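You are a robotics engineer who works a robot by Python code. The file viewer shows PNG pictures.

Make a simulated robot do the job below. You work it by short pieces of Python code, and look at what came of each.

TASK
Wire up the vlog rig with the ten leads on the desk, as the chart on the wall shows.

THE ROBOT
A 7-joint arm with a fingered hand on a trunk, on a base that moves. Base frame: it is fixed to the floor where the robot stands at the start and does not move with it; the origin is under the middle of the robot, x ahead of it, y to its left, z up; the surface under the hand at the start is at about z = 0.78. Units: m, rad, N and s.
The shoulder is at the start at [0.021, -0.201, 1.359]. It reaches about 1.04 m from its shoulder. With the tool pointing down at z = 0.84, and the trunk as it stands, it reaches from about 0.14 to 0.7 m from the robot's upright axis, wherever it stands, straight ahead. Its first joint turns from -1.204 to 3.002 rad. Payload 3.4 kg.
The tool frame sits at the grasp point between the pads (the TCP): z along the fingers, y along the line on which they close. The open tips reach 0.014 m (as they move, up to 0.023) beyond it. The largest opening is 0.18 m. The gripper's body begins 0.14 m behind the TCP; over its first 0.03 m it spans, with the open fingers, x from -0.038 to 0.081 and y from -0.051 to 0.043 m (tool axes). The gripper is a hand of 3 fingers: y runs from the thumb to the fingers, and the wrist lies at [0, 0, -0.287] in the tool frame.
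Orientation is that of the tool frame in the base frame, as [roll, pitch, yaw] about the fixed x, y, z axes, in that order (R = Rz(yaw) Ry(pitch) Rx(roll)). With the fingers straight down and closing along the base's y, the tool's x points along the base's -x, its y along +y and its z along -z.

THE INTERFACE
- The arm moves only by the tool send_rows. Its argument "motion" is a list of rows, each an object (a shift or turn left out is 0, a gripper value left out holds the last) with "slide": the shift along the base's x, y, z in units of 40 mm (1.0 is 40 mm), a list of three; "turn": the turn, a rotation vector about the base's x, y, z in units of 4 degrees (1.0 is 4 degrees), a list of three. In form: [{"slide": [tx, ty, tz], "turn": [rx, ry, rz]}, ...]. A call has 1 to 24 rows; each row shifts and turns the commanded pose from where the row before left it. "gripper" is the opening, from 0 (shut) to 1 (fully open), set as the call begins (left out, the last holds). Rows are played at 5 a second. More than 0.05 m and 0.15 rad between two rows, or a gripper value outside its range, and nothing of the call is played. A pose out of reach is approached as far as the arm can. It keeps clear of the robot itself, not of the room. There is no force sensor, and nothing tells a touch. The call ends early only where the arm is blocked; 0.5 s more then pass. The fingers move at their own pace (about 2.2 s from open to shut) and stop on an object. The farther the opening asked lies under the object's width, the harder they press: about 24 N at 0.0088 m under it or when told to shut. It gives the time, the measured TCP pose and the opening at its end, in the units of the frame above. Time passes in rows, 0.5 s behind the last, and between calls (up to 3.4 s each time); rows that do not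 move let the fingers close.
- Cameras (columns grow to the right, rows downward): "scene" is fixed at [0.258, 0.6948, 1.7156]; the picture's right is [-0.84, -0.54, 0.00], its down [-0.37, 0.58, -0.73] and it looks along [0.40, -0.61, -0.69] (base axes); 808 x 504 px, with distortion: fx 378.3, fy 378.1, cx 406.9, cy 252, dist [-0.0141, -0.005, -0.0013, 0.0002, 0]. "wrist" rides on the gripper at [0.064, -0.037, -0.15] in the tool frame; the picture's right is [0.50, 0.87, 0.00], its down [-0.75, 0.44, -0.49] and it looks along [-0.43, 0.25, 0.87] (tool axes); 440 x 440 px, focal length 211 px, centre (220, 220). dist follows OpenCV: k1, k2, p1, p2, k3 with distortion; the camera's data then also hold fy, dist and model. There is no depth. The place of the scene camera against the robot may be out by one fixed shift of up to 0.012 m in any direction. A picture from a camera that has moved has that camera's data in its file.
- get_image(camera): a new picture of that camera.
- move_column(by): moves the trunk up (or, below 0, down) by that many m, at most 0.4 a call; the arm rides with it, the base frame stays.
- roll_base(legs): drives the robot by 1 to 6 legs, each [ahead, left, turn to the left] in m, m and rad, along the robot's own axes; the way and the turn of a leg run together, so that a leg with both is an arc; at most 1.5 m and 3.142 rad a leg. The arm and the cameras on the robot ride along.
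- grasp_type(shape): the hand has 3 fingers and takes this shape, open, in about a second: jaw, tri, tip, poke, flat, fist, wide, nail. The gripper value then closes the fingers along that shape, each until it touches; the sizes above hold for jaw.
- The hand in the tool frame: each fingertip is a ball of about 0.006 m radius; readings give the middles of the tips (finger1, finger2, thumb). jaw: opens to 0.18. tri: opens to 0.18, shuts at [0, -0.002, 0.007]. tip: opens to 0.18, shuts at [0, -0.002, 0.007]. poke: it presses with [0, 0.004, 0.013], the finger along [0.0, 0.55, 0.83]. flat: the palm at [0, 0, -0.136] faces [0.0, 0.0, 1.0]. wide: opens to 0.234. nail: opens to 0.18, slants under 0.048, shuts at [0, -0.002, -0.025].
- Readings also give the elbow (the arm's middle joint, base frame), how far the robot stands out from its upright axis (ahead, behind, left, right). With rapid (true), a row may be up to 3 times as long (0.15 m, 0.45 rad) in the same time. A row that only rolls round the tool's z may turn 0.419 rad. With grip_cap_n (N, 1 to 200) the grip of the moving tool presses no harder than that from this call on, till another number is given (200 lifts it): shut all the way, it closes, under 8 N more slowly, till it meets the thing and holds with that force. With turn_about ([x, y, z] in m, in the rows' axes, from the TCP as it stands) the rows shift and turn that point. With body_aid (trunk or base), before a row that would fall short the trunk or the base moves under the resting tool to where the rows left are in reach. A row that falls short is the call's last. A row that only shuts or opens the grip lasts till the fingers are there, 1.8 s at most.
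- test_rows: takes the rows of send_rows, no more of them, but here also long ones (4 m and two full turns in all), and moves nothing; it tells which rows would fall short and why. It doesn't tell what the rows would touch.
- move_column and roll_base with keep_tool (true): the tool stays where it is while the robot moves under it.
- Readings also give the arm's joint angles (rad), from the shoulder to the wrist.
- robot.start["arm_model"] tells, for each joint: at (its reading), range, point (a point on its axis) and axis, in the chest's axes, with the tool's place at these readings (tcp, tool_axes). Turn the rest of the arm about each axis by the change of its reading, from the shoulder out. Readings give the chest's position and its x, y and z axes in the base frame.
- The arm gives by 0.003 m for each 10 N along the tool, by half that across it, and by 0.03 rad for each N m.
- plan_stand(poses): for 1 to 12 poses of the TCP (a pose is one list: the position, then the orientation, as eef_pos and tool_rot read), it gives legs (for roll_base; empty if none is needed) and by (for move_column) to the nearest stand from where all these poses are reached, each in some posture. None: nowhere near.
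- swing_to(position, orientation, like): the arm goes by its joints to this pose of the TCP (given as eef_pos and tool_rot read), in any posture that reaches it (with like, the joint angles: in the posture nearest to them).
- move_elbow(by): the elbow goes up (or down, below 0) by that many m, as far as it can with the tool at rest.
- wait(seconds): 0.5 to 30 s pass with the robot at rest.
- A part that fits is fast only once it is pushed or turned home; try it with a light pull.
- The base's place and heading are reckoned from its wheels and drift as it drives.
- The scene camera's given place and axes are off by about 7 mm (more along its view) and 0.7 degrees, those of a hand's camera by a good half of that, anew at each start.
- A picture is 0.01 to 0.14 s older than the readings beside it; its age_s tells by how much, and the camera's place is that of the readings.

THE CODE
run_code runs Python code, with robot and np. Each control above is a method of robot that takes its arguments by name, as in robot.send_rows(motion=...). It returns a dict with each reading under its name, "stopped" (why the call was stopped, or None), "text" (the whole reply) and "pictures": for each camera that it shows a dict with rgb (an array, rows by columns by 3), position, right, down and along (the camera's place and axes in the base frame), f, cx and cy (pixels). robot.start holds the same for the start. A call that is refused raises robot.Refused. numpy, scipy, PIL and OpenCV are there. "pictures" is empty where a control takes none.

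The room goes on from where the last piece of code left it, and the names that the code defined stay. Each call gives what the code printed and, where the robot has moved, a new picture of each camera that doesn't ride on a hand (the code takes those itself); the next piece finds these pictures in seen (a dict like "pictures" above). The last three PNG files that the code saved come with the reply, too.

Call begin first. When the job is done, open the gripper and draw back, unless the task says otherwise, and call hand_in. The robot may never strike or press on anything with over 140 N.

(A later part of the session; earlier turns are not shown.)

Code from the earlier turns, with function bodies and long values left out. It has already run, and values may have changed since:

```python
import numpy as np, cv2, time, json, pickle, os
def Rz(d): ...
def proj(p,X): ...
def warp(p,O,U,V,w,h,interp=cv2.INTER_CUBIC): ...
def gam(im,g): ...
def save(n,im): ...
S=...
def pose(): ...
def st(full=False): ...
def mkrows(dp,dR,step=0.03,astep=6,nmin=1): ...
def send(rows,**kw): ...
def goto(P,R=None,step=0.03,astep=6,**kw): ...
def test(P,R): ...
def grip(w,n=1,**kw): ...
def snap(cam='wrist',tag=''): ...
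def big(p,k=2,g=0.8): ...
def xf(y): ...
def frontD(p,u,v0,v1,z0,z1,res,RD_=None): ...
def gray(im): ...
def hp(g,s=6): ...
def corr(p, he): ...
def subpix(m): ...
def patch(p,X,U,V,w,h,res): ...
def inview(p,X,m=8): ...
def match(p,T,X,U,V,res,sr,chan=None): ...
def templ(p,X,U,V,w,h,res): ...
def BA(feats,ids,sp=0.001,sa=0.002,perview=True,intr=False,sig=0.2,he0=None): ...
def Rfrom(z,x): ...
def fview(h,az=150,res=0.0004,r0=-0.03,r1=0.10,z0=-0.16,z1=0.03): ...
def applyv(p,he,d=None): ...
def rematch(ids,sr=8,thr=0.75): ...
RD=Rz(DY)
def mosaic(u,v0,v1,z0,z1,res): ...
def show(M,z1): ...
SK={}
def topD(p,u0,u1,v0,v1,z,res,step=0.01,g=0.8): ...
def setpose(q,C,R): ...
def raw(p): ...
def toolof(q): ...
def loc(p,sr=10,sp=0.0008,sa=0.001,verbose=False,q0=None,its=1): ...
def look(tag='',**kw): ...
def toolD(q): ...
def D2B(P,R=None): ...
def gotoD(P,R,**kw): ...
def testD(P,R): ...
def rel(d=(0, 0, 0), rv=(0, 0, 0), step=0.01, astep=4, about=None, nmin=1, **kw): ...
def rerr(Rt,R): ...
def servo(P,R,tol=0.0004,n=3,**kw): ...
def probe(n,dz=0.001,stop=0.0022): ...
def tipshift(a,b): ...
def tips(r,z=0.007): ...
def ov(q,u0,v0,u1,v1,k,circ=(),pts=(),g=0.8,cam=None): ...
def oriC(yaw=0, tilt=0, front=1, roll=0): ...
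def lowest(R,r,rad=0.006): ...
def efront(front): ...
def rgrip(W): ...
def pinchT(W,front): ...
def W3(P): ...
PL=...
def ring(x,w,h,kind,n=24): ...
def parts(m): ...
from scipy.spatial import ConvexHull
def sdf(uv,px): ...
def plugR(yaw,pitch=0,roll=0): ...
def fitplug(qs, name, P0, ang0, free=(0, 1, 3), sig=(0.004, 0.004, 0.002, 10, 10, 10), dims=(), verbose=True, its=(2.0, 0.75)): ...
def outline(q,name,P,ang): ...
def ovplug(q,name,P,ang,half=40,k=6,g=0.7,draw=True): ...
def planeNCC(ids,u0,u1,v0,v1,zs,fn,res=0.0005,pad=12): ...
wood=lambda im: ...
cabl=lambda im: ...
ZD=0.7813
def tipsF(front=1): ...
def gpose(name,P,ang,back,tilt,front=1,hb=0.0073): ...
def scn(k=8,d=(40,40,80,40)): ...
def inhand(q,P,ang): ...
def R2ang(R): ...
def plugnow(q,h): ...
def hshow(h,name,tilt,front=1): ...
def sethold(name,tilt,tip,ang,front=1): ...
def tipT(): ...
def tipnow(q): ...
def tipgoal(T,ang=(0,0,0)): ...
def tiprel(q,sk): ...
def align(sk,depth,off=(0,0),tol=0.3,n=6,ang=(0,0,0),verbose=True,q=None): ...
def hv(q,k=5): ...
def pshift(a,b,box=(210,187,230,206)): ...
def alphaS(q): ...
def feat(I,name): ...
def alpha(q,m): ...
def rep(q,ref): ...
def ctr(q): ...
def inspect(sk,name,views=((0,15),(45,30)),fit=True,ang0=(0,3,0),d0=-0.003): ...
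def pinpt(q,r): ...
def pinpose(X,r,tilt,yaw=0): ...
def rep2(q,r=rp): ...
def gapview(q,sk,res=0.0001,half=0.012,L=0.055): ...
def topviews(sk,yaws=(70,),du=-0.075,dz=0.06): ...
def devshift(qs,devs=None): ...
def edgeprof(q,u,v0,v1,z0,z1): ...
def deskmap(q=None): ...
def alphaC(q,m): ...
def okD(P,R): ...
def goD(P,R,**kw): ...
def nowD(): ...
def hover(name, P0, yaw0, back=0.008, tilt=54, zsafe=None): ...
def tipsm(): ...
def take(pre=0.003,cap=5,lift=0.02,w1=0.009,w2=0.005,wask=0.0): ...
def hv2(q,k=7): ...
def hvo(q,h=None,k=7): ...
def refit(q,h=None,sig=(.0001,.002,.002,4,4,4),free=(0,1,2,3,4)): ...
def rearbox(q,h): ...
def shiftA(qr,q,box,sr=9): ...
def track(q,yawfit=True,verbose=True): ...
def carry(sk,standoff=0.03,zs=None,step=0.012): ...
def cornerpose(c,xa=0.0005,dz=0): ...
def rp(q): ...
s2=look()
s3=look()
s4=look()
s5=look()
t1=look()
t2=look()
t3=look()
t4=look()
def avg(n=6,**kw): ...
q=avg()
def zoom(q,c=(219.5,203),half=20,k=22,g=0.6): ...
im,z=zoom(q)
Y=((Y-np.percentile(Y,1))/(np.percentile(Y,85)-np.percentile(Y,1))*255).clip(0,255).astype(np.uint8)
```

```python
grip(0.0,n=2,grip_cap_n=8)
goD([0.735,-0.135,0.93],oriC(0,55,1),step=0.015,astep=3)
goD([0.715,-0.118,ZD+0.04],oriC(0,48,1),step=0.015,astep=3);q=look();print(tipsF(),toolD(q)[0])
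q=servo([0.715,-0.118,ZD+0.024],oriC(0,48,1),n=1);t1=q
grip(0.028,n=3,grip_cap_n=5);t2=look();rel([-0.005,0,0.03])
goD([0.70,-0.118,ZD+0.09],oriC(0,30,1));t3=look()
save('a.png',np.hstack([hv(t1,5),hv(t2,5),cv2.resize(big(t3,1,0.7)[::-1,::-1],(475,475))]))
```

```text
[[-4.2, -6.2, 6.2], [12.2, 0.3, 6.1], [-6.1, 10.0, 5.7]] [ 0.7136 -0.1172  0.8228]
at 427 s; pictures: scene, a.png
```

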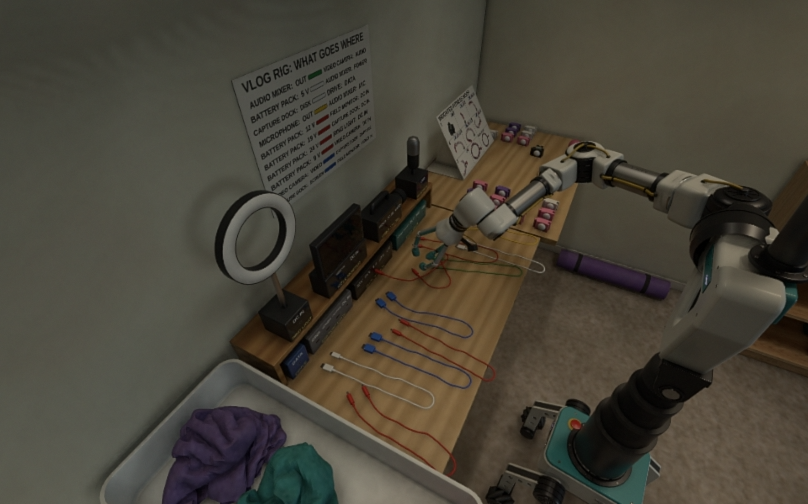

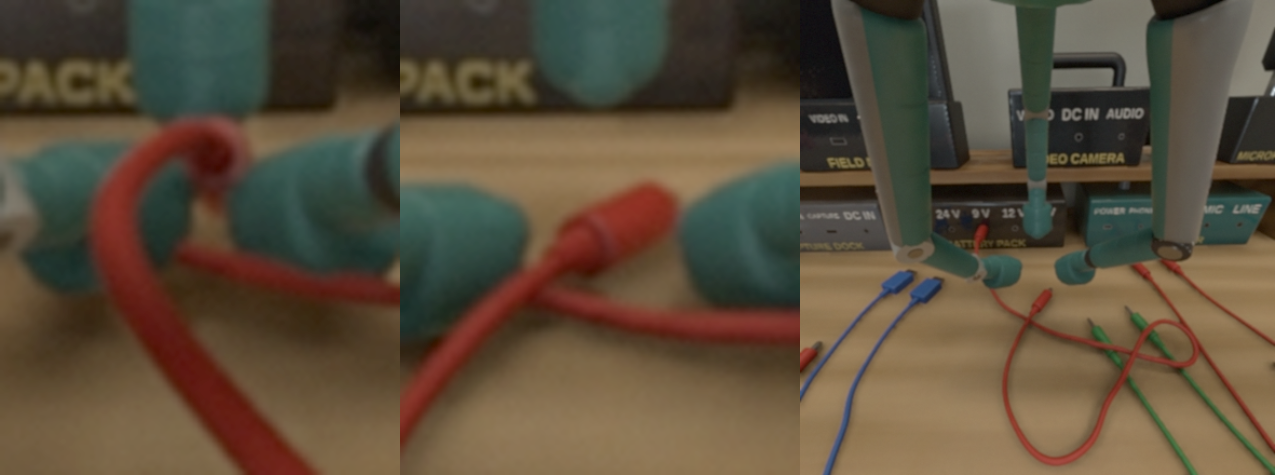

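```python
grip(0.12,n=2);goD([0.70,-0.15,0.93],oriC(0,5,1));m1=look()
save('b.png',topD(m1,0.55,0.86,-0.36,0.06,ZD+0.004,0.0004,0.05))
```

```text
at 430 s; pictures: scene, b.png
```

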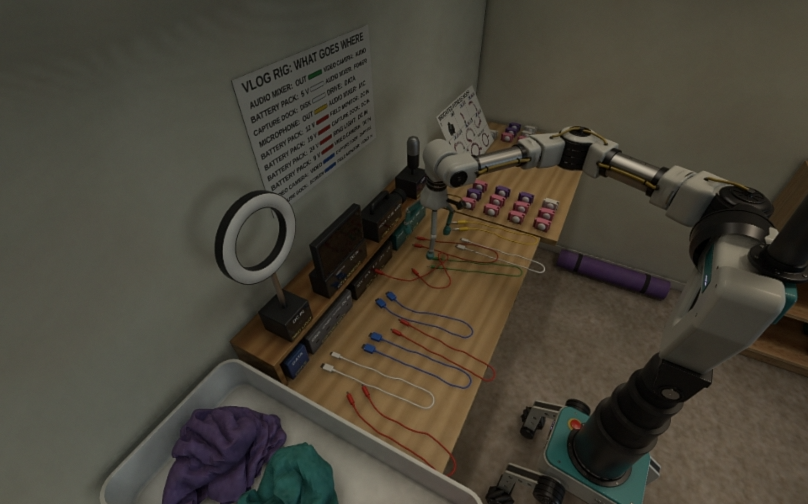

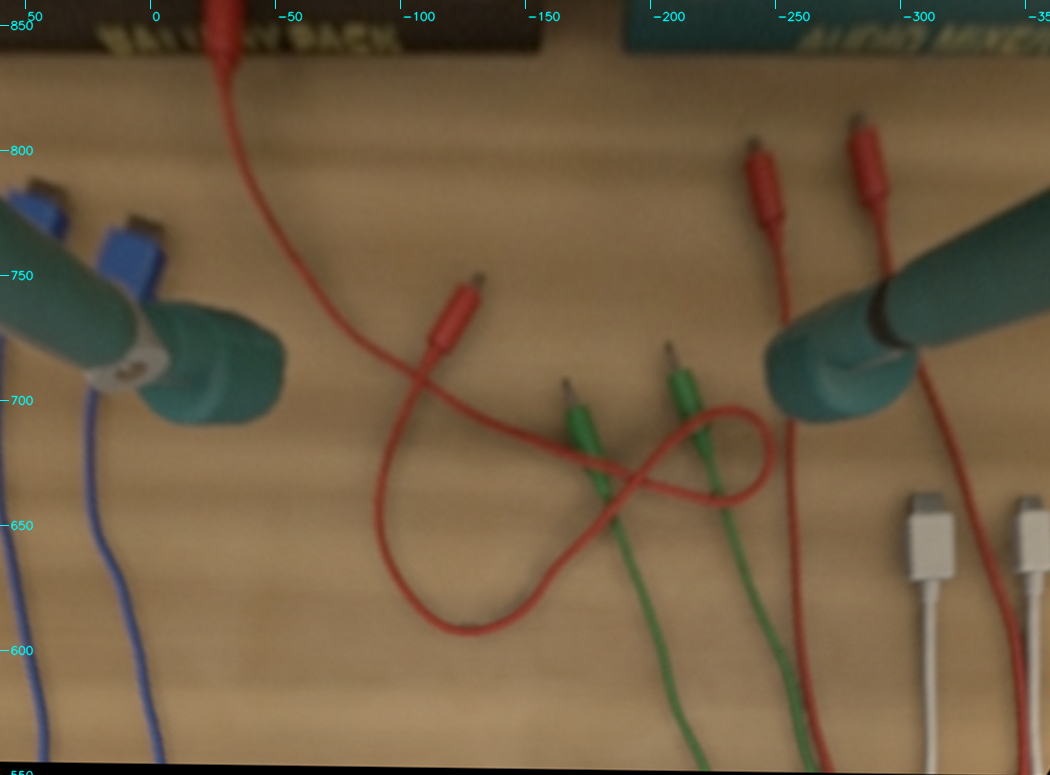

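```python
q1,q2=hover('red',(0.744,-0.128),-37,back=0.0095,tilt=49);st(1)
i0=np.hstack([ovplug(x,'red',*S.plug,40,5)[::-1,::-1] for x in (q1,q2)])
im=take(lift=0.015)
qa,qb,qc,qd=S.tq;S.ref=(qb,S.h);track(qc);S.h=track(qd)
sk='cam.DC';carry(sk,standoff=0.012,step=0.02);qe=look();track(qe);print(S.r['width'],tipsF())
save('a.png',np.hstack([hv2(x) for x in (qb,qc,qd,qe)]));save('b.png',i0)
```

```text
fit red [ 743.22 -128.84  786.8   -29.93    0.      0.  ]  rms 0.164
t 435.0 pos [0.7346, -0.0505, 0.8273] rot [2.619, 0.716, 1.994] w 0.0266 jaw
 tips [[0.018, 0.0098, 0.0068], [-0.018, 0.0104, 0.0071], [0.001, -0.0196, 0.0088]] 
 q [1.428, 0.286, -1.974, 1.606, 0.518, -1.47, 1.025] elbow [0.4032, -0.2832, 1.136] trunk [-0.324, 0.218] base [-0.0029, 0.0006, -0.003] chest [0.0198, -0.0025, 1.2184]
 touch [ 0.2 -0.1 -0.1] 0.0151 [[-5.9, -12.4, 7.0], [10.5, -0.6, 6.6], [-6.8, 11.0, 7.6]]
 shut [-0.1 -0.4 -0.5] 0.0131 [[-4.4, -10.7, 6.9], [7.2, -0.6, 6.2], [-6.0, 9.4, 5.6]]
 lifted 0.013 [[-7.4, -10.7, 6.9], [7.2, -0.6, 6.2], [-5.4, 9.7, 5.9]]
 at touch tip [ 21.8   -5.56 -11.22] rear [-11.39   3.86 -11.32] ang [-15.85   0.16  -0.13]
 lifted   tip [19.78 -4.86 -5.79] rear [ -6.87   4.71 -25.5 ] ang [-19.75  34.83  -0.12]
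 track [-0.66  0.35  0.97] tip [ 20.91  -4.43 -10.9 ] rear [-12.58   3.82 -11.  ] ang [-13.83   0.16  -0.13]
 track [-4.21 -1.52  0.8 ] tip [ 22.04  -3.54 -12.16] rear [-12.13   1.18 -12.25] ang [-7.86  0.15 -0.16]
 track [-2.84 -2.31  0.75] tip [ 22.67  -2.11 -12.86] rear [-11.58   2.01 -12.97] ang [-6.85  0.18 -0.09]
0.013 [[-5.2, -11.6, 7.8], [7.2, -0.6, 6.2], [-5.4, 9.7, 5.9]]
at 448 s; pictures: scene, a.png, b.png
```

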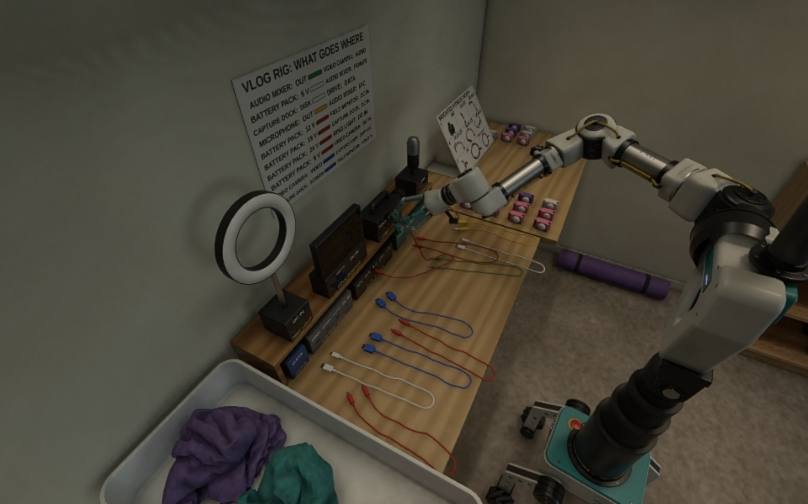

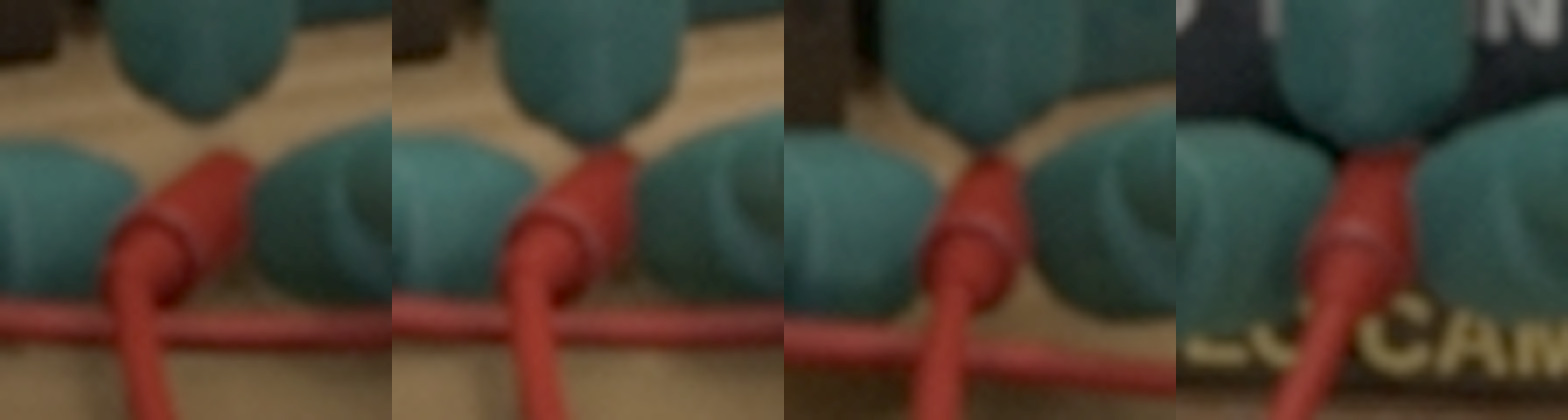

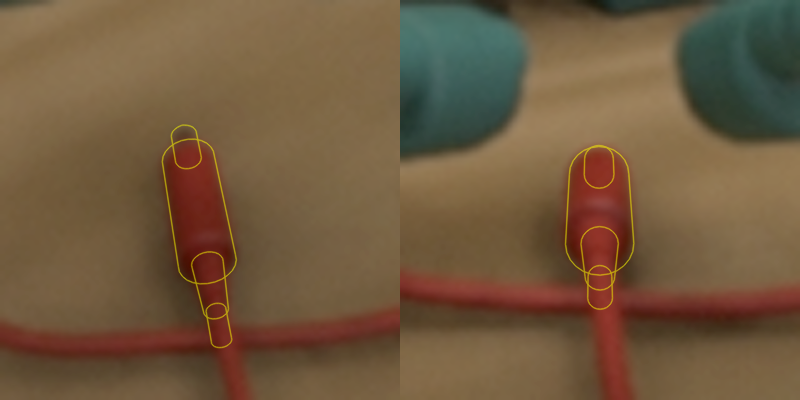

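```python
rel([-0.005,0,-0.031]);qf=avg(4)
def hfit(q,h0,free=(0,1,2,3,4),sig=(.0001,.002,.002,6,6,6),afn=None):
    global alpha
    keep=alpha
    if afn: alpha=afn
    try: return refit(q,h0,sig,free)
    finally: alpha=keep
sethold('red',49,(22.7,-2.1,-12.0),(-7,2,0));h0=S.h
hA=hfit(qf,h0);hB=hfit(qf,h0,afn=alphaC)
def zov(q,h,c=(219.5,197),half=19,k=14):
    im,(u0,v0,k)=zoom(q,c,half,k);im=np.ascontiguousarray(im)
    if h is not None:
        P,a=plugnow(q,h);m=PL[S.name];o=im.copy();f=lambda L:((proj(q,L)-[u0,v0]+0.5)*k*16-8).round().astype(np.int32)
        Ls=outline(q,S.name,P,a)[:2]+[(ring(-m['L'],m['W'],m['H'],m['kind'])@plugR(*a).T+P)@RD.T]
        if m['kind']=='box': Ls[2]=Ls[2][ConvexHull(proj(q,Ls[2])).vertices]
        for L in Ls: cv2.polylines(o,[f(L)],True,(255,255,0),1,cv2.LINE_AA,4)
        im=cv2.addWeighted(im,0.4,o,0.6,0)
    return im[::-1,::-1]
save('a.png',np.hstack([zov(qf,h) for h in (None,hA,hB)]))
```

```text
refit tip [ 22.67  -2.35 -13.05] rear [-11.58   1.75 -13.5 ] ang [-6.83  0.75  0.  ] rms 0.141
 refit tip [22.51 -2.47 -9.85] rear [-11.13   2.36 -15.77] ang [-8.16  9.88 -0.  ] rms 0.108
at 449 s; pictures: scene, a.png
```

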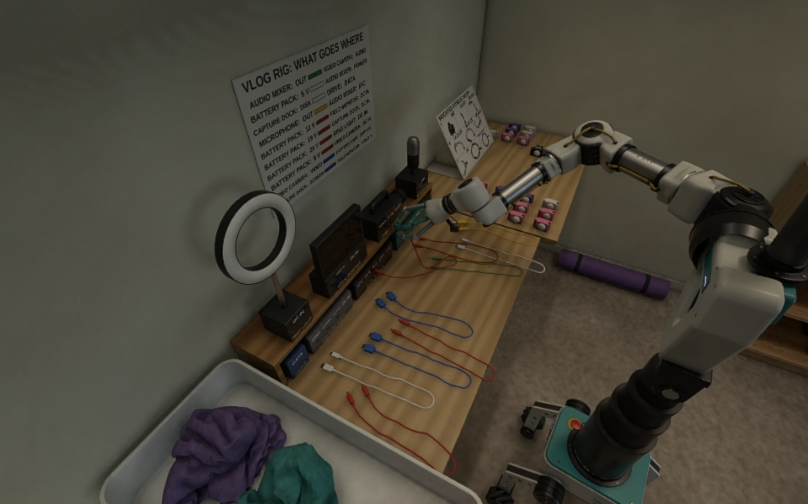

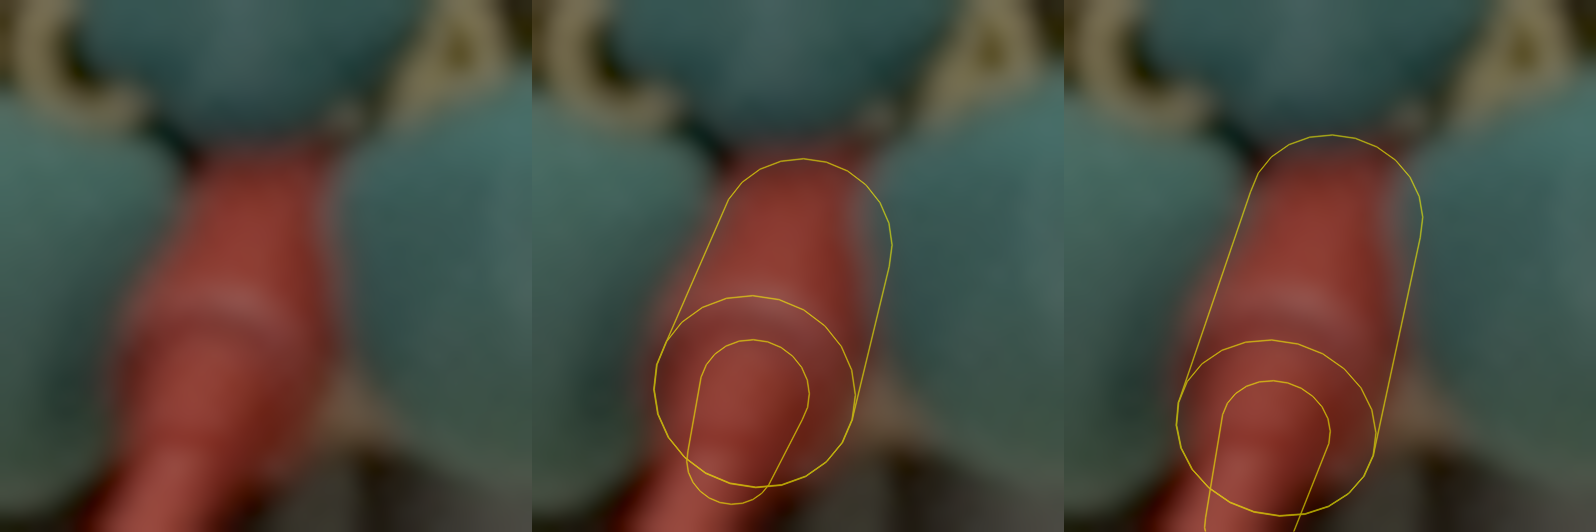

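```python
sethold('red',49,(22.6,-2.6,-9.9),(-7.3,6,0))
Pg,Rg=tipgoal(SK[sk]+[-0.012,0,0]);goD(Pg,Rg,step=0.012,astep=3)
q=align(sk,-5,n=5,tol=0.35,verbose=False);print(tiprel(q,sk),shiftA(qf,q,rearbox(qf,S.h)).round(2))
def padshift(a,b):
    out=[]
    f=lambda x:np.log(gray(x['rgb'])+10).astype(np.float32)
    for (u0,v0,u1,v1) in ((232,188,262,206),(180,188,207,206)):
        m=subpix(cv2.matchTemplate(f(b)[v0-5:v1+5,u0-5:u1+5],f(a)[v0:v1,u0:u1],cv2.TM_CCOEFF_NORMED))
        out+=[np.nan]*2 if m is None else [m[0]-5,m[1]-5]
    return np.round(out,2)
def creep(sk,q,upto,step=1.2,off=(0,0),lim=1.5,maxlag=2.0):
    q0=q;box=rearbox(q0,S.h);e,_=tiprel(q,sk);cmd=e[0];seq=[q]
    while e[0]<upto and cmd<upto+maxlag+0.5:
        g=0.6 if e[0]<0.5 else 0.3
        rel([step/1000,-(e[1]-off[0])*g/1000,-(e[2]-off[1])*g/1000]);cmd+=step;q=look();seq.append(q);e,_=tiprel(q,sk);s=shiftA(q0,q,box)
        print('  cmd %.1f'%cmd,e.round(2),'plug',s.round(2),'pads',padshift(q0,q))
        if not np.abs(s[:2]).max()<lim or (cmd-e[0]>maxlag and e[0]>-1): break
    return seq
seq=creep(sk,q,2.8)
save('a.png',np.hstack([hv2(x,6) for x in [seq[0]]+seq[-3:]]))
```

```text
(array([-4.627 ,  0.3356, -0.0947]), array([0.0796, 0.0916, 0.0463])) [-0.9  -0.41  0.96]
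  cmd -3.4 [-3.99 -0.18 -0.3 ] plug [-0.07 -0.34  0.97] pads [ 0.01 -0.02  0.29  0.2 ]
  cmd -2.2 [-3.34 -0.53 -0.1 ] plug [-0.06 -0.41  0.96] pads [ 0.02 -0.    0.31  0.18]
  cmd -1.0 [-1.41 -0.08 -0.47] plug [nan nan nan] pads [-1.65 -0.34  1.98  0.95]
at 454 s; pictures: scene, a.png
```

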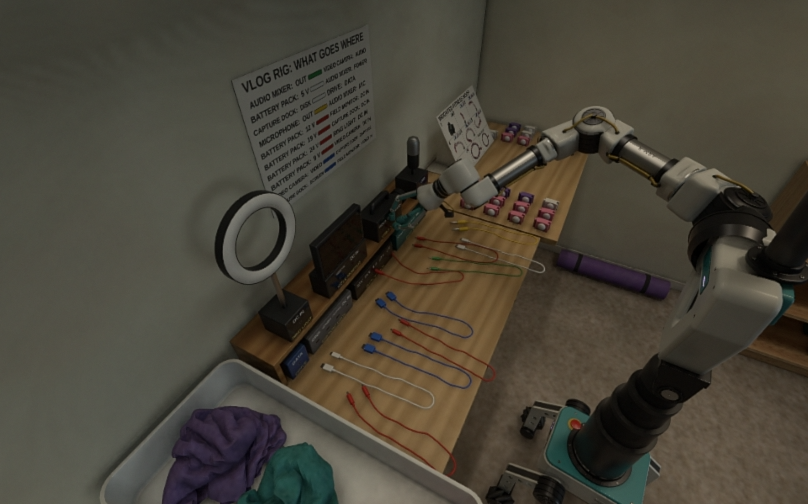

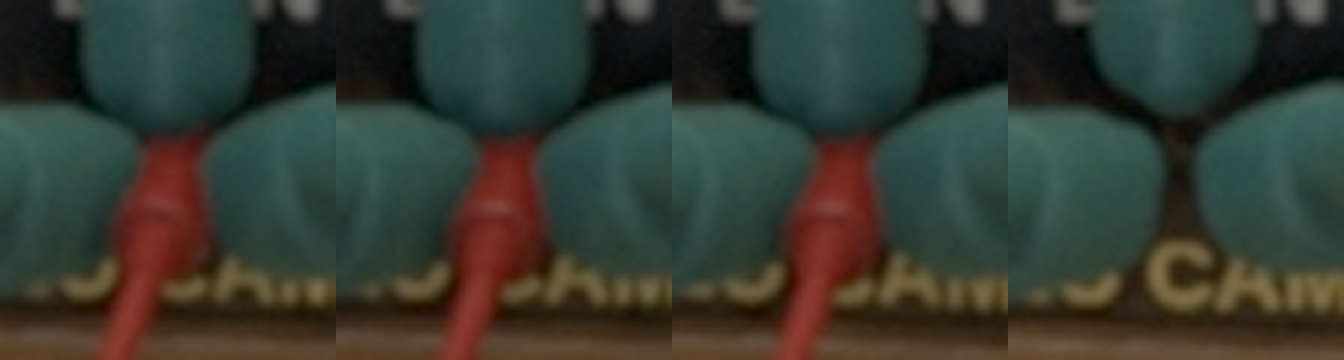

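```python
rel([-0.05,0,0.01],step=0.02);grip(0.12,n=2);goD([0.70,-0.13,0.93],oriC(0,5,1));m1=look()
save('b.png',topD(m1,0.52,0.86,-0.36,0.06,ZD+0.004,0.0004,0.05))
```

```text
at 459 s; pictures: scene, b.png
```

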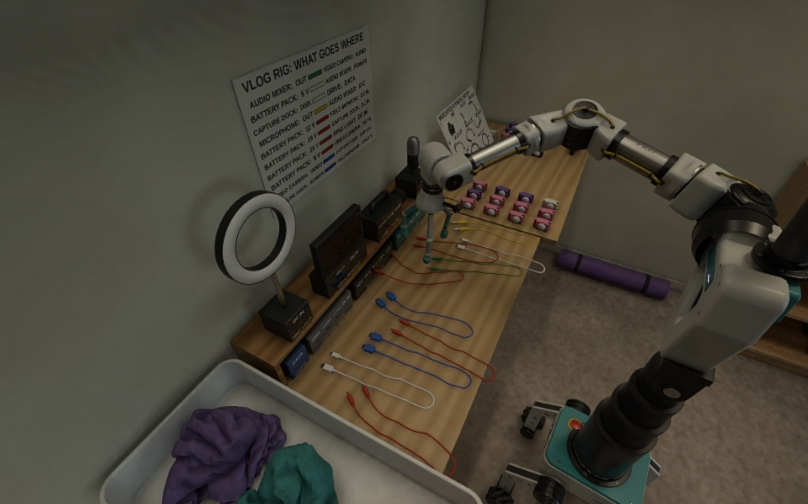

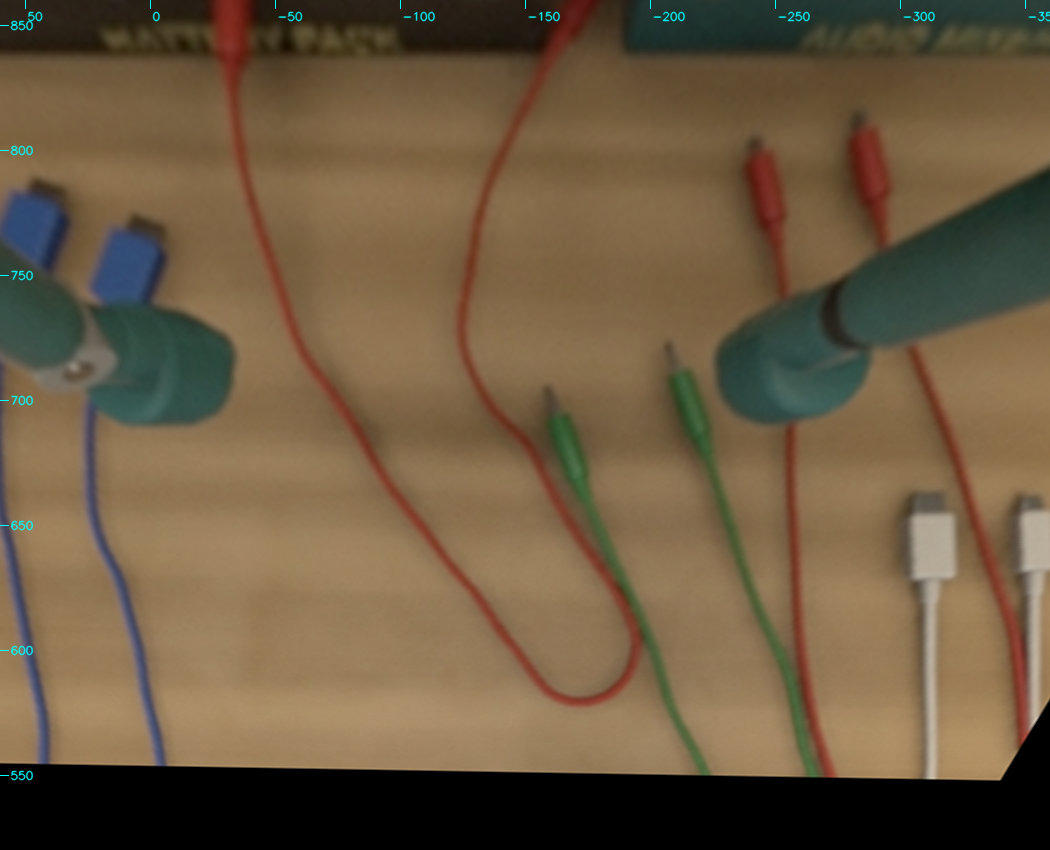

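```python
def drag(A,B,yaw,tilt=35,pre=0.0035,yaw2=None,w0=0.02,step=0.008,rise=0.03,via=()):
    grip(w0,n=2,grip_cap_n=5)
    Pg,Rg=pinpose([A[0],A[1],ZD+0.007],0.007,tilt,yaw)
    goD(Pg+[0,0,0.045],Rg);q=servo(Pg+[0,0,0.008],Rg,n=2,tol=0.001);q0=q
    grip(0.005,n=2,grip_cap_n=3)
    rel([0,0,-0.005-pre],step=0.004);q1=look();print(' pressed',((toolD(q1)[0]-Pg)*1000).round(1),tipsF())
    last=np.array(A)
    for b in list(via)+[B]:
        d=np.array(b)-last;rel([d[0],d[1],0],step=step);last=np.array(b)
    q2=look();print(' end z %.1f'%((toolD(q2)[0][2]-Pg[2])*1000))
    rel([0,0,0.004]);grip(w0,n=1);rel([0,0,rise],step=0.01);return q0,q1,q2
d=drag((0.790,-0.137),(0.685,-0.108),-18)
grip(0.12,n=2);goD([0.70,-0.13,0.93],oriC(0,5,1));m1=look()
save('a.png',np.hstack([hv(x,4) for x in d]))
save('b.png',topD(m1,0.52,0.86,-0.36,0.06,ZD+0.004,0.0005,0.05))
```

```text
pressed [0.6 0.3 1.5] [[-4.6, -7.0, 7.0], [9.2, 1.0, 6.2], [-5.2, 7.8, 7.6]]
 end z 1.9
at 477 s; pictures: scene, a.png, b.png
```

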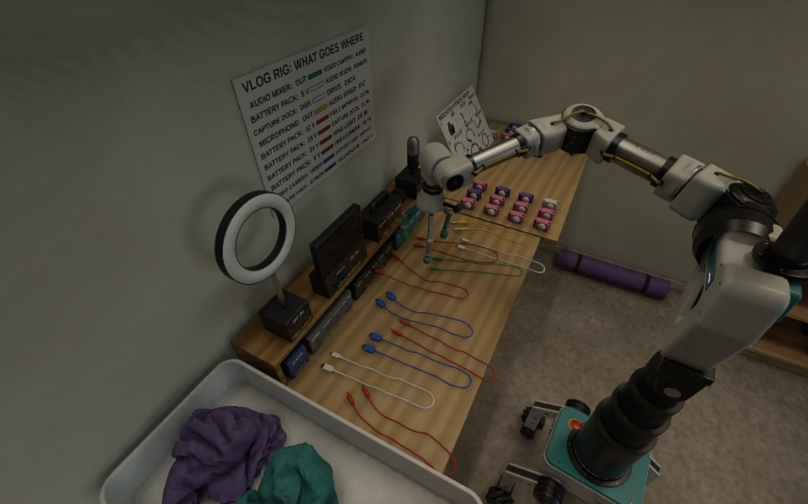

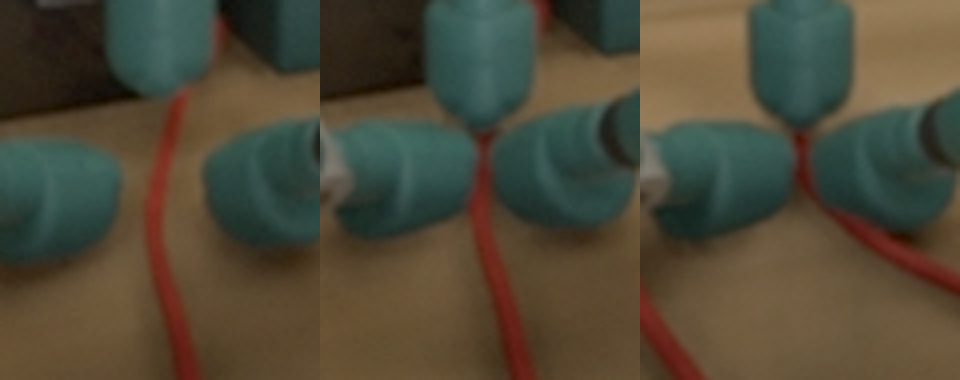

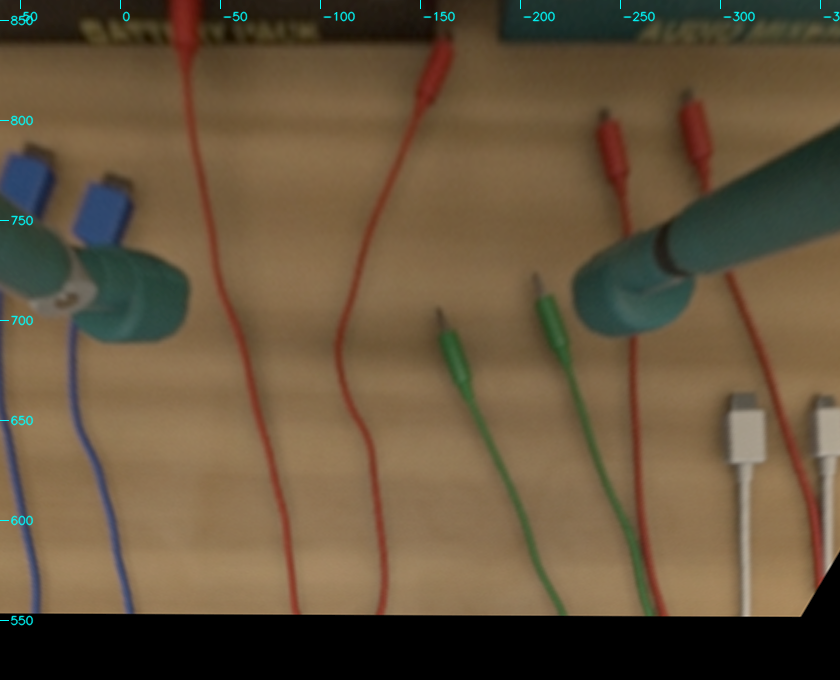

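```python
def drag(A,B,yaw,tilt=35,pre=0.002,w0=0.02,step=0.008,rise=0.03,via=(),turn=0):
    grip(w0,n=2,grip_cap_n=5)
    Pg,Rg=pinpose([A[0],A[1],ZD+0.007],0.006,tilt,yaw)
    goD(Pg+[0,0,0.045],Rg);q=servo(Pg+[0,0,0.012],Rg,n=2,tol=0.001);q0=q
    grip(0.0,n=3,grip_cap_n=12)
    rel([0,0,-0.010-pre],step=0.004);q1=look();print(' pressed',((toolD(q1)[0]-Pg)*1000).round(1),tipsF())
    last=np.array(A)
    for b in list(via)+[B]:
        d=np.array(b)-last;rel([d[0],d[1],0],step=step);last=np.array(b)
    q2=look();print(' end z %.1f'%((toolD(q2)[0][2]-Pg[2])*1000))
    rel([0,0,0.004]);grip(w0,n=1,grip_cap_n=5);rel([0,0,rise],step=0.01);return q0,q1,q2
d=drag((0.780,-0.139),(0.70,-0.125),-20)
grip(0.12,n=2);goD([0.70,-0.13,0.93],oriC(0,5,1));m1=look()
save('a.png',np.hstack([hv(x,4) for x in d]))
save('b.png',topD(m1,0.52,0.86,-0.36,0.06,ZD+0.004,0.0005,0.05))
```

```text
pressed [0.2 1.  1.1] [[-2.0, -5.5, 7.6], [6.1, -1.9, 6.3], [-1.0, 2.1, 7.1]]
 end z 0.2
at 495 s; pictures: scene, a.png, b.png
```

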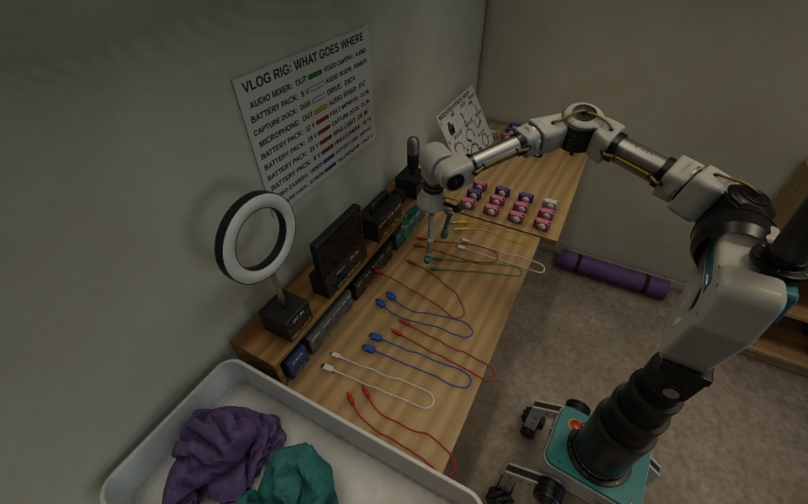

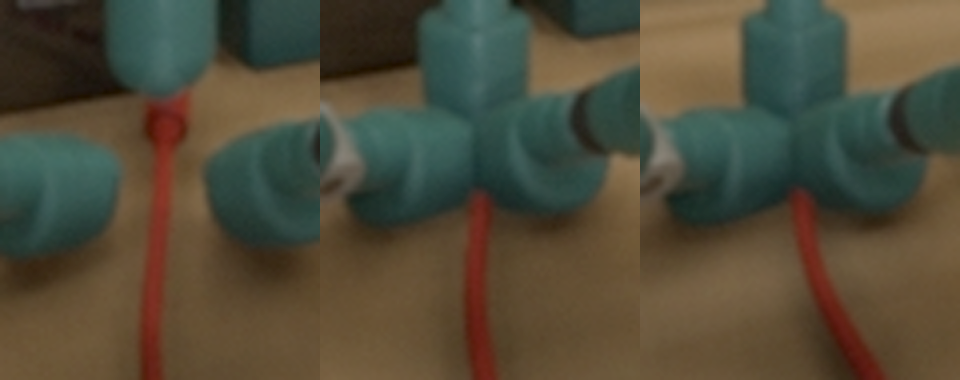

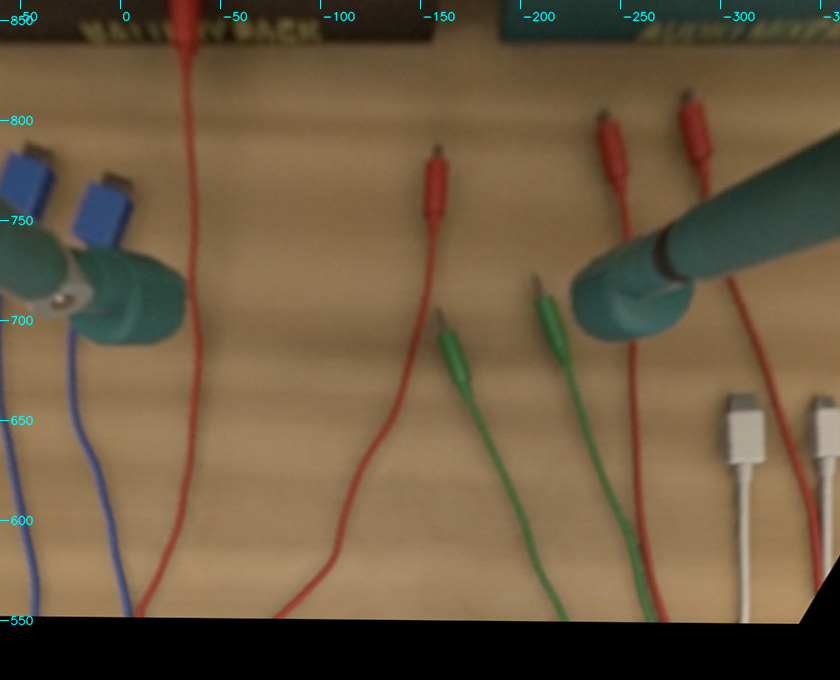

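```python
def cablepts(q,name,A,yaw,half=0.025,w=0.015,z=None):
    # centre line of a cord near A, running about along yaw
    z=ZD+0.0018 if z is None else z;res=0.0003;e=Rz(yaw)@[1,0,0];l=Rz(yaw)@[0,1,0];n=int(2*half/res);m=int(2*w/res)
    O=np.array([A[0],A[1],z])-e*half-l*w
    im=warp(q,RD@O,RD@l*res,RD@e*res,m,n);f=np.maximum(feat(im,name)[0],0);f=np.maximum(f-0.4*f.max(1,keepdims=True),0)
    c=(f*np.arange(m)).sum(1)/(f.sum(1)+1e-6);ok=f.max(1)>8;s=np.arange(n)
    k=np.polyfit(s[ok],c[ok],1);X=O+e*half+l*res*np.polyval(k,n/2)
    return X,yaw+np.degrees(np.arctan(k[0])),np.std(np.polyval(k,s[ok])-c[ok])*res
Xc,yc,sd=cablepts(m1,'red',(0.68,-0.038),0);print(Xc,yc,sd)
q1,q2=hover('red',(0.778,-0.158),-3,back=0.012,tilt=50)
im=take(lift=0.012,cap=4);qa,qb,qc,qd=S.tq;S.ref=(qb,S.h);S.h=track(qd)
Pg,Rg=pinpose([Xc[0],Xc[1],ZD+0.0073],rgrip(.011),50,yc+27)
goD(Pg+[0,0,0.012],Rg,step=0.012,astep=3);qe=look();track(qe);print(toolD(qe)[0]-Pg)
save('a.png',np.hstack([hv2(x) for x in (qb,qc,qd,qe)]));save('b.png',big(qe,2,0.7)[::-1,::-1][300:800])
```

```text
[ 0.68   -0.0374  0.7831] -1.5153735257234897 0.0006540998805987614
fit red [ 777.76 -158.13  786.8    -3.09    0.      0.  ]  rms 0.140
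 touch [ 0.  -0.2 -0.1] 0.0149 [[-7.2, -9.9, 7.5], [10.4, 0.4, 6.0], [-6.6, 11.1, 7.1]]
 shut [ 0.1 -0.3 -0. ] 0.0141 [[-5.9, -10.7, 7.6], [8.1, -0.1, 4.2], [-6.9, 11.2, 5.6]]
 lifted 0.0141 [[-5.9, -10.7, 7.6], [8.1, -0.1, 4.2], [-6.9, 11.2, 5.6]]
 at touch tip [ 24.47  -1.02 -11.29] rear [-10.03  -1.03 -11.35] ang [ 0.02  0.09 -0.05]
 lifted   tip [ 24.51  -2.33 -11.7 ] rear [ -9.91  -0.46 -10.32] ang [-3.11 -2.3  -0.04]
 track [1.04 0.77 0.9 ] tip [ 24.53  -2.45 -10.67] rear [ -9.91  -0.38 -10.72] ang [-3.43  0.09 -0.04]
 track [0.03 0.27 0.87] tip [ 24.3   -1.41 -11.07] rear [-10.19  -0.96 -11.13] ang [-0.75  0.09 -0.05]
[-0.002  -0.0005  0.0128]
at 511 s; pictures: scene, a.png, b.png
```

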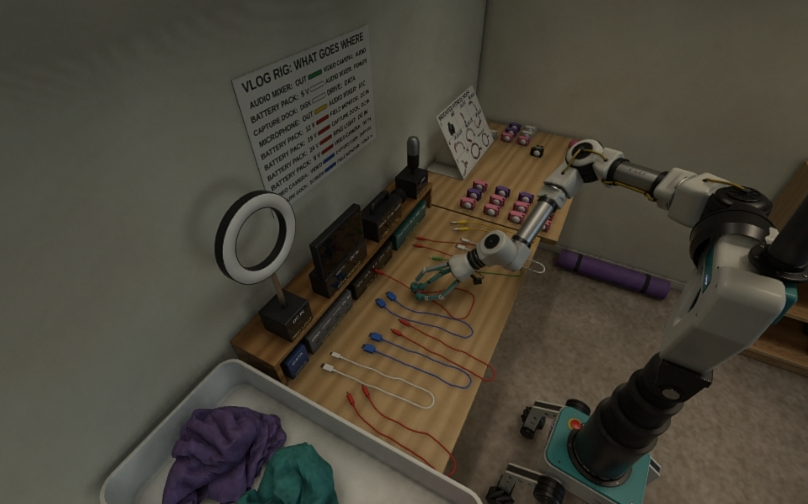

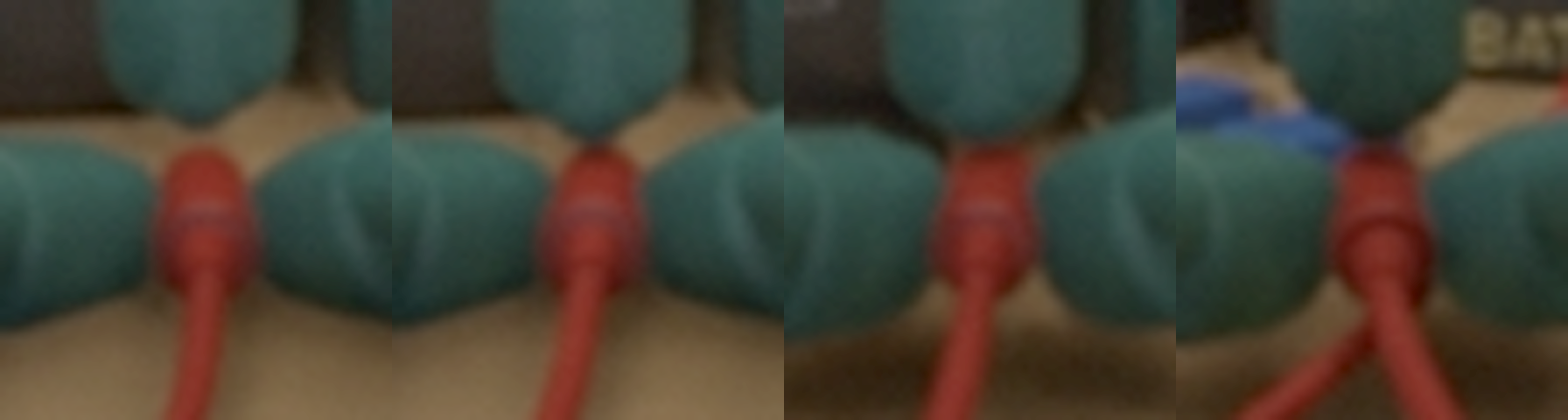

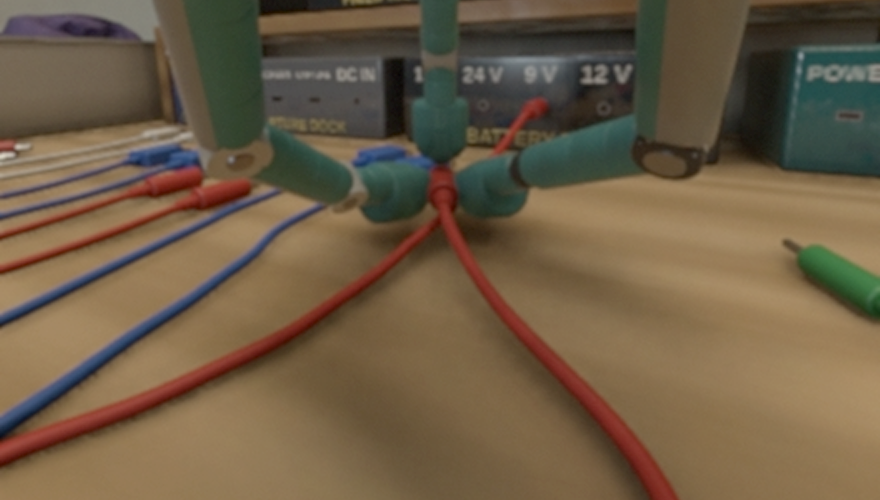

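```python
X2,y2,sd=cablepts(qe,'red',(0.655,-0.037),0,half=0.012,w=0.006);print(X2,y2,sd, X2+Rz(y2)@[0.025,0,0])
Xc=X2+Rz(y2)@[0.025,0,0]
Pg,Rg=pinpose([Xc[0],Xc[1],ZD+0.0073],rgrip(.011),50,yc+27)
q=servo(Pg+[0,0,0.006],Rg,n=2,tol=0.0005);s0=q
rel([0,0,-0.0045],step=0.003);s1=look();rp(s1)
grip(0.0175,n=2,grip_cap_n=5);e=toolD(look())[0]-Pg;rel([0,0,-e[2]-0.0015]);s2=look();rp(s2)
grip(0.0,n=4,grip_cap_n=5);s3=look();rp(s3)
rel([0,0,0.012],step=0.004);s4=look();rp(s4)
save('a.png',np.hstack([hv2(x,6) for x in (s0,s1,s2,s3,s4)]))
```

```text
[ 0.655  -0.0344  0.7831] 2.848569282677828 0.00010617894535223308 [ 0.68   -0.0331  0.7831]
[ 1.1 -0.1  1.7] [1.32 1.79 0.92] 0.0151 [[-3.4, -9.6, 5.9], [8.1, -0.1, 4.2], [-6.9, 11.2, 5.6]] 22
[ 0.9 -0.3  0.9] [7.85 3.82 0.57] 0.0166 [[-8.0, -13.5, 6.8], [14.6, 0.1, 6.9], [-6.6, 11.4, 6.9]] 23
[ 1.4 -1.3 -0.4] [nan nan nan] 0.0093 [[-5.2, -11.6, 6.6], [4.0, 2.7, 6.9], [-4.9, 8.6, 5.7]] 22
[0.2 0.2 9.8] [-12.6    8.1    0.72] 0.0017 [[-4.2, -6.8, 7.1], [5.0, 0.3, 6.4], [-4.3, 7.8, 7.0]] 18
at 517 s; pictures: scene, a.png
```

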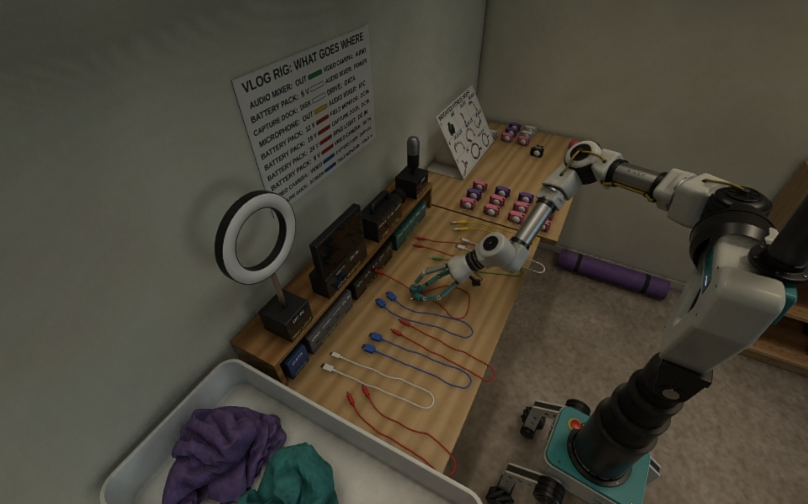

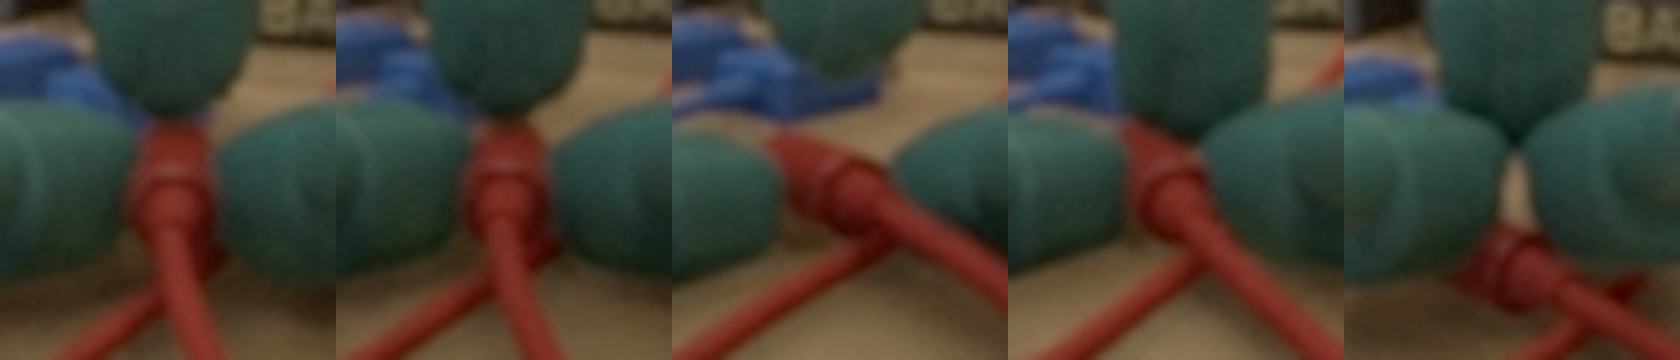

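```python
def overview(u,v,u0=None,res=0.0005,du=0.17,dv=0.21,z=0.93,name='b.png'):
    P,R=nowD()
    if P[2]<0.86: rel([-0.01,0,0.87-P[2]],step=0.02)
    grip(0.12,n=2,grip_cap_n=5);goD([u,v,z],oriC(0,5,1));m1=look()
    save(name,topD(m1,u-0.15,min(u+0.19,0.87),v-dv,v+dv,ZD+0.004,res,0.05));return m1
m1=overview(0.67,-0.08)
```

```text
at 522 s; pictures: scene, b.png
```

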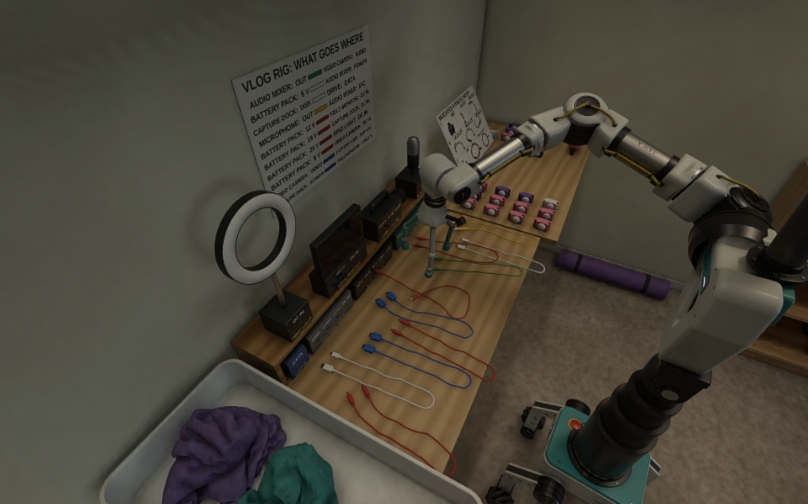

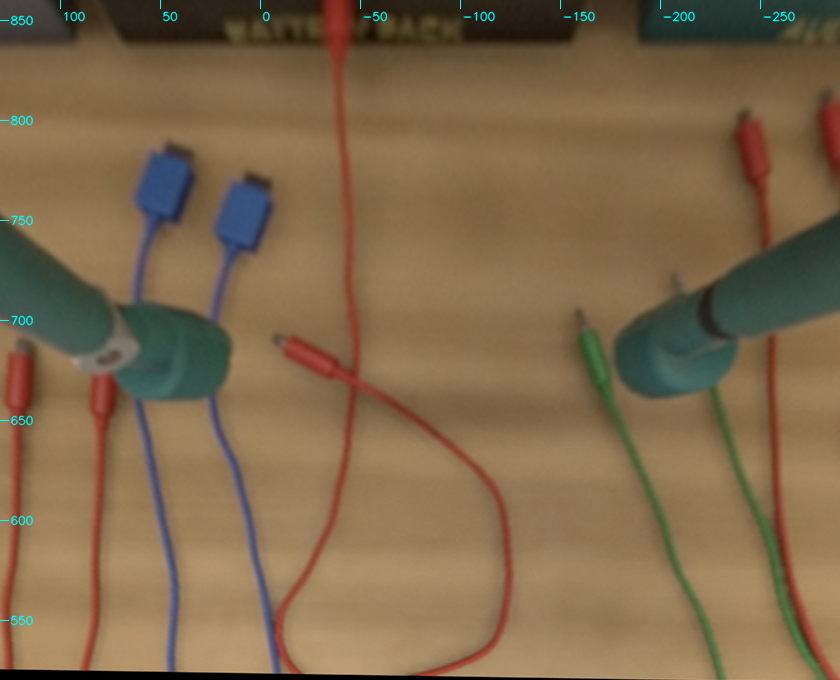

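```python
q1,q2=hover('red',(0.687,-0.014),62,back=0.012,tilt=49);print(q1['n'],q2['n'],q2['sd']);st(1)
im=take(lift=0.012,cap=4);qa,qb,qc,qd=S.tq;S.ref=(qb,S.h);S.h=track(qd)
Pg,Rg=pinpose([0.74,-0.14,ZD+0.03],rgrip(.011),49,0)
goD(Pg,Rg,step=0.015,astep=4);qe=look();track(qe);print(tipsF())
save('a.png',np.hstack([hv2(x) for x in (qb,qc,qd,qe)]))
```

```text
fit red [687.13 -14.17 786.8   61.56   0.     0.  ]  rms 0.156
18 17 [0.0002 0.0001 0.0002]
t 529.1 pos [0.6793, 0.0373, 0.8289] rot [2.617, 0.711, -2.7] w 0.0267 jaw
 tips [[0.018, 0.0107, 0.0071], [-0.0172, 0.0105, 0.0063], [-0.0002, -0.0206, 0.0086]] 
 q [1.527, 0.634, -1.939, 1.71, 1.517, -0.311, -1.166] elbow [0.3617, -0.4034, 1.1704] trunk [-0.32, 0.222] base [-0.0029, 0.0007, -0.003] chest [0.0203, -0.005, 1.2141]
 touch [ 0.6 -0.8  0.4] 0.0161 [[-8.6, -12.7, 7.0], [14.9, 0.3, 7.1], [-7.0, 12.3, 6.6]]
 shut [ 0.4 -0.7 -0.3] 0.0137 [[-5.8, -11.7, 5.9], [7.8, 0.1, 4.6], [-6.6, 10.7, 7.3]]
 lifted 0.0137 [[-5.8, -11.7, 5.9], [7.8, 0.1, 4.6], [-6.6, 10.7, 7.3]]
 at touch tip [ 26.05   2.02 -11.75] rear [ -8.36  -0.37 -11.78] ang [ 3.96  0.04 -0.14]
 lifted   tip [ 24.84   0.84 -12.25] rear [-9.48  0.4  -8.74] ang [ 0.72 -5.84 -0.13]
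 track [0.94 2.57 0.84] tip [24.23  1.3  -9.65] rear [-10.25   0.35  -9.67] ang [ 1.57  0.05 -0.13]
 track [0.19 2.27 0.68] tip [26.08  0.68 -9.91] rear [-8.42  0.38 -9.93] ang [ 0.49  0.03 -0.14]
[[-3.8, -10.3, 7.0], [6.7, 0.0, 4.7], [-5.1, 8.9, 7.1]]
at 544 s; pictures: scene, a.png
```

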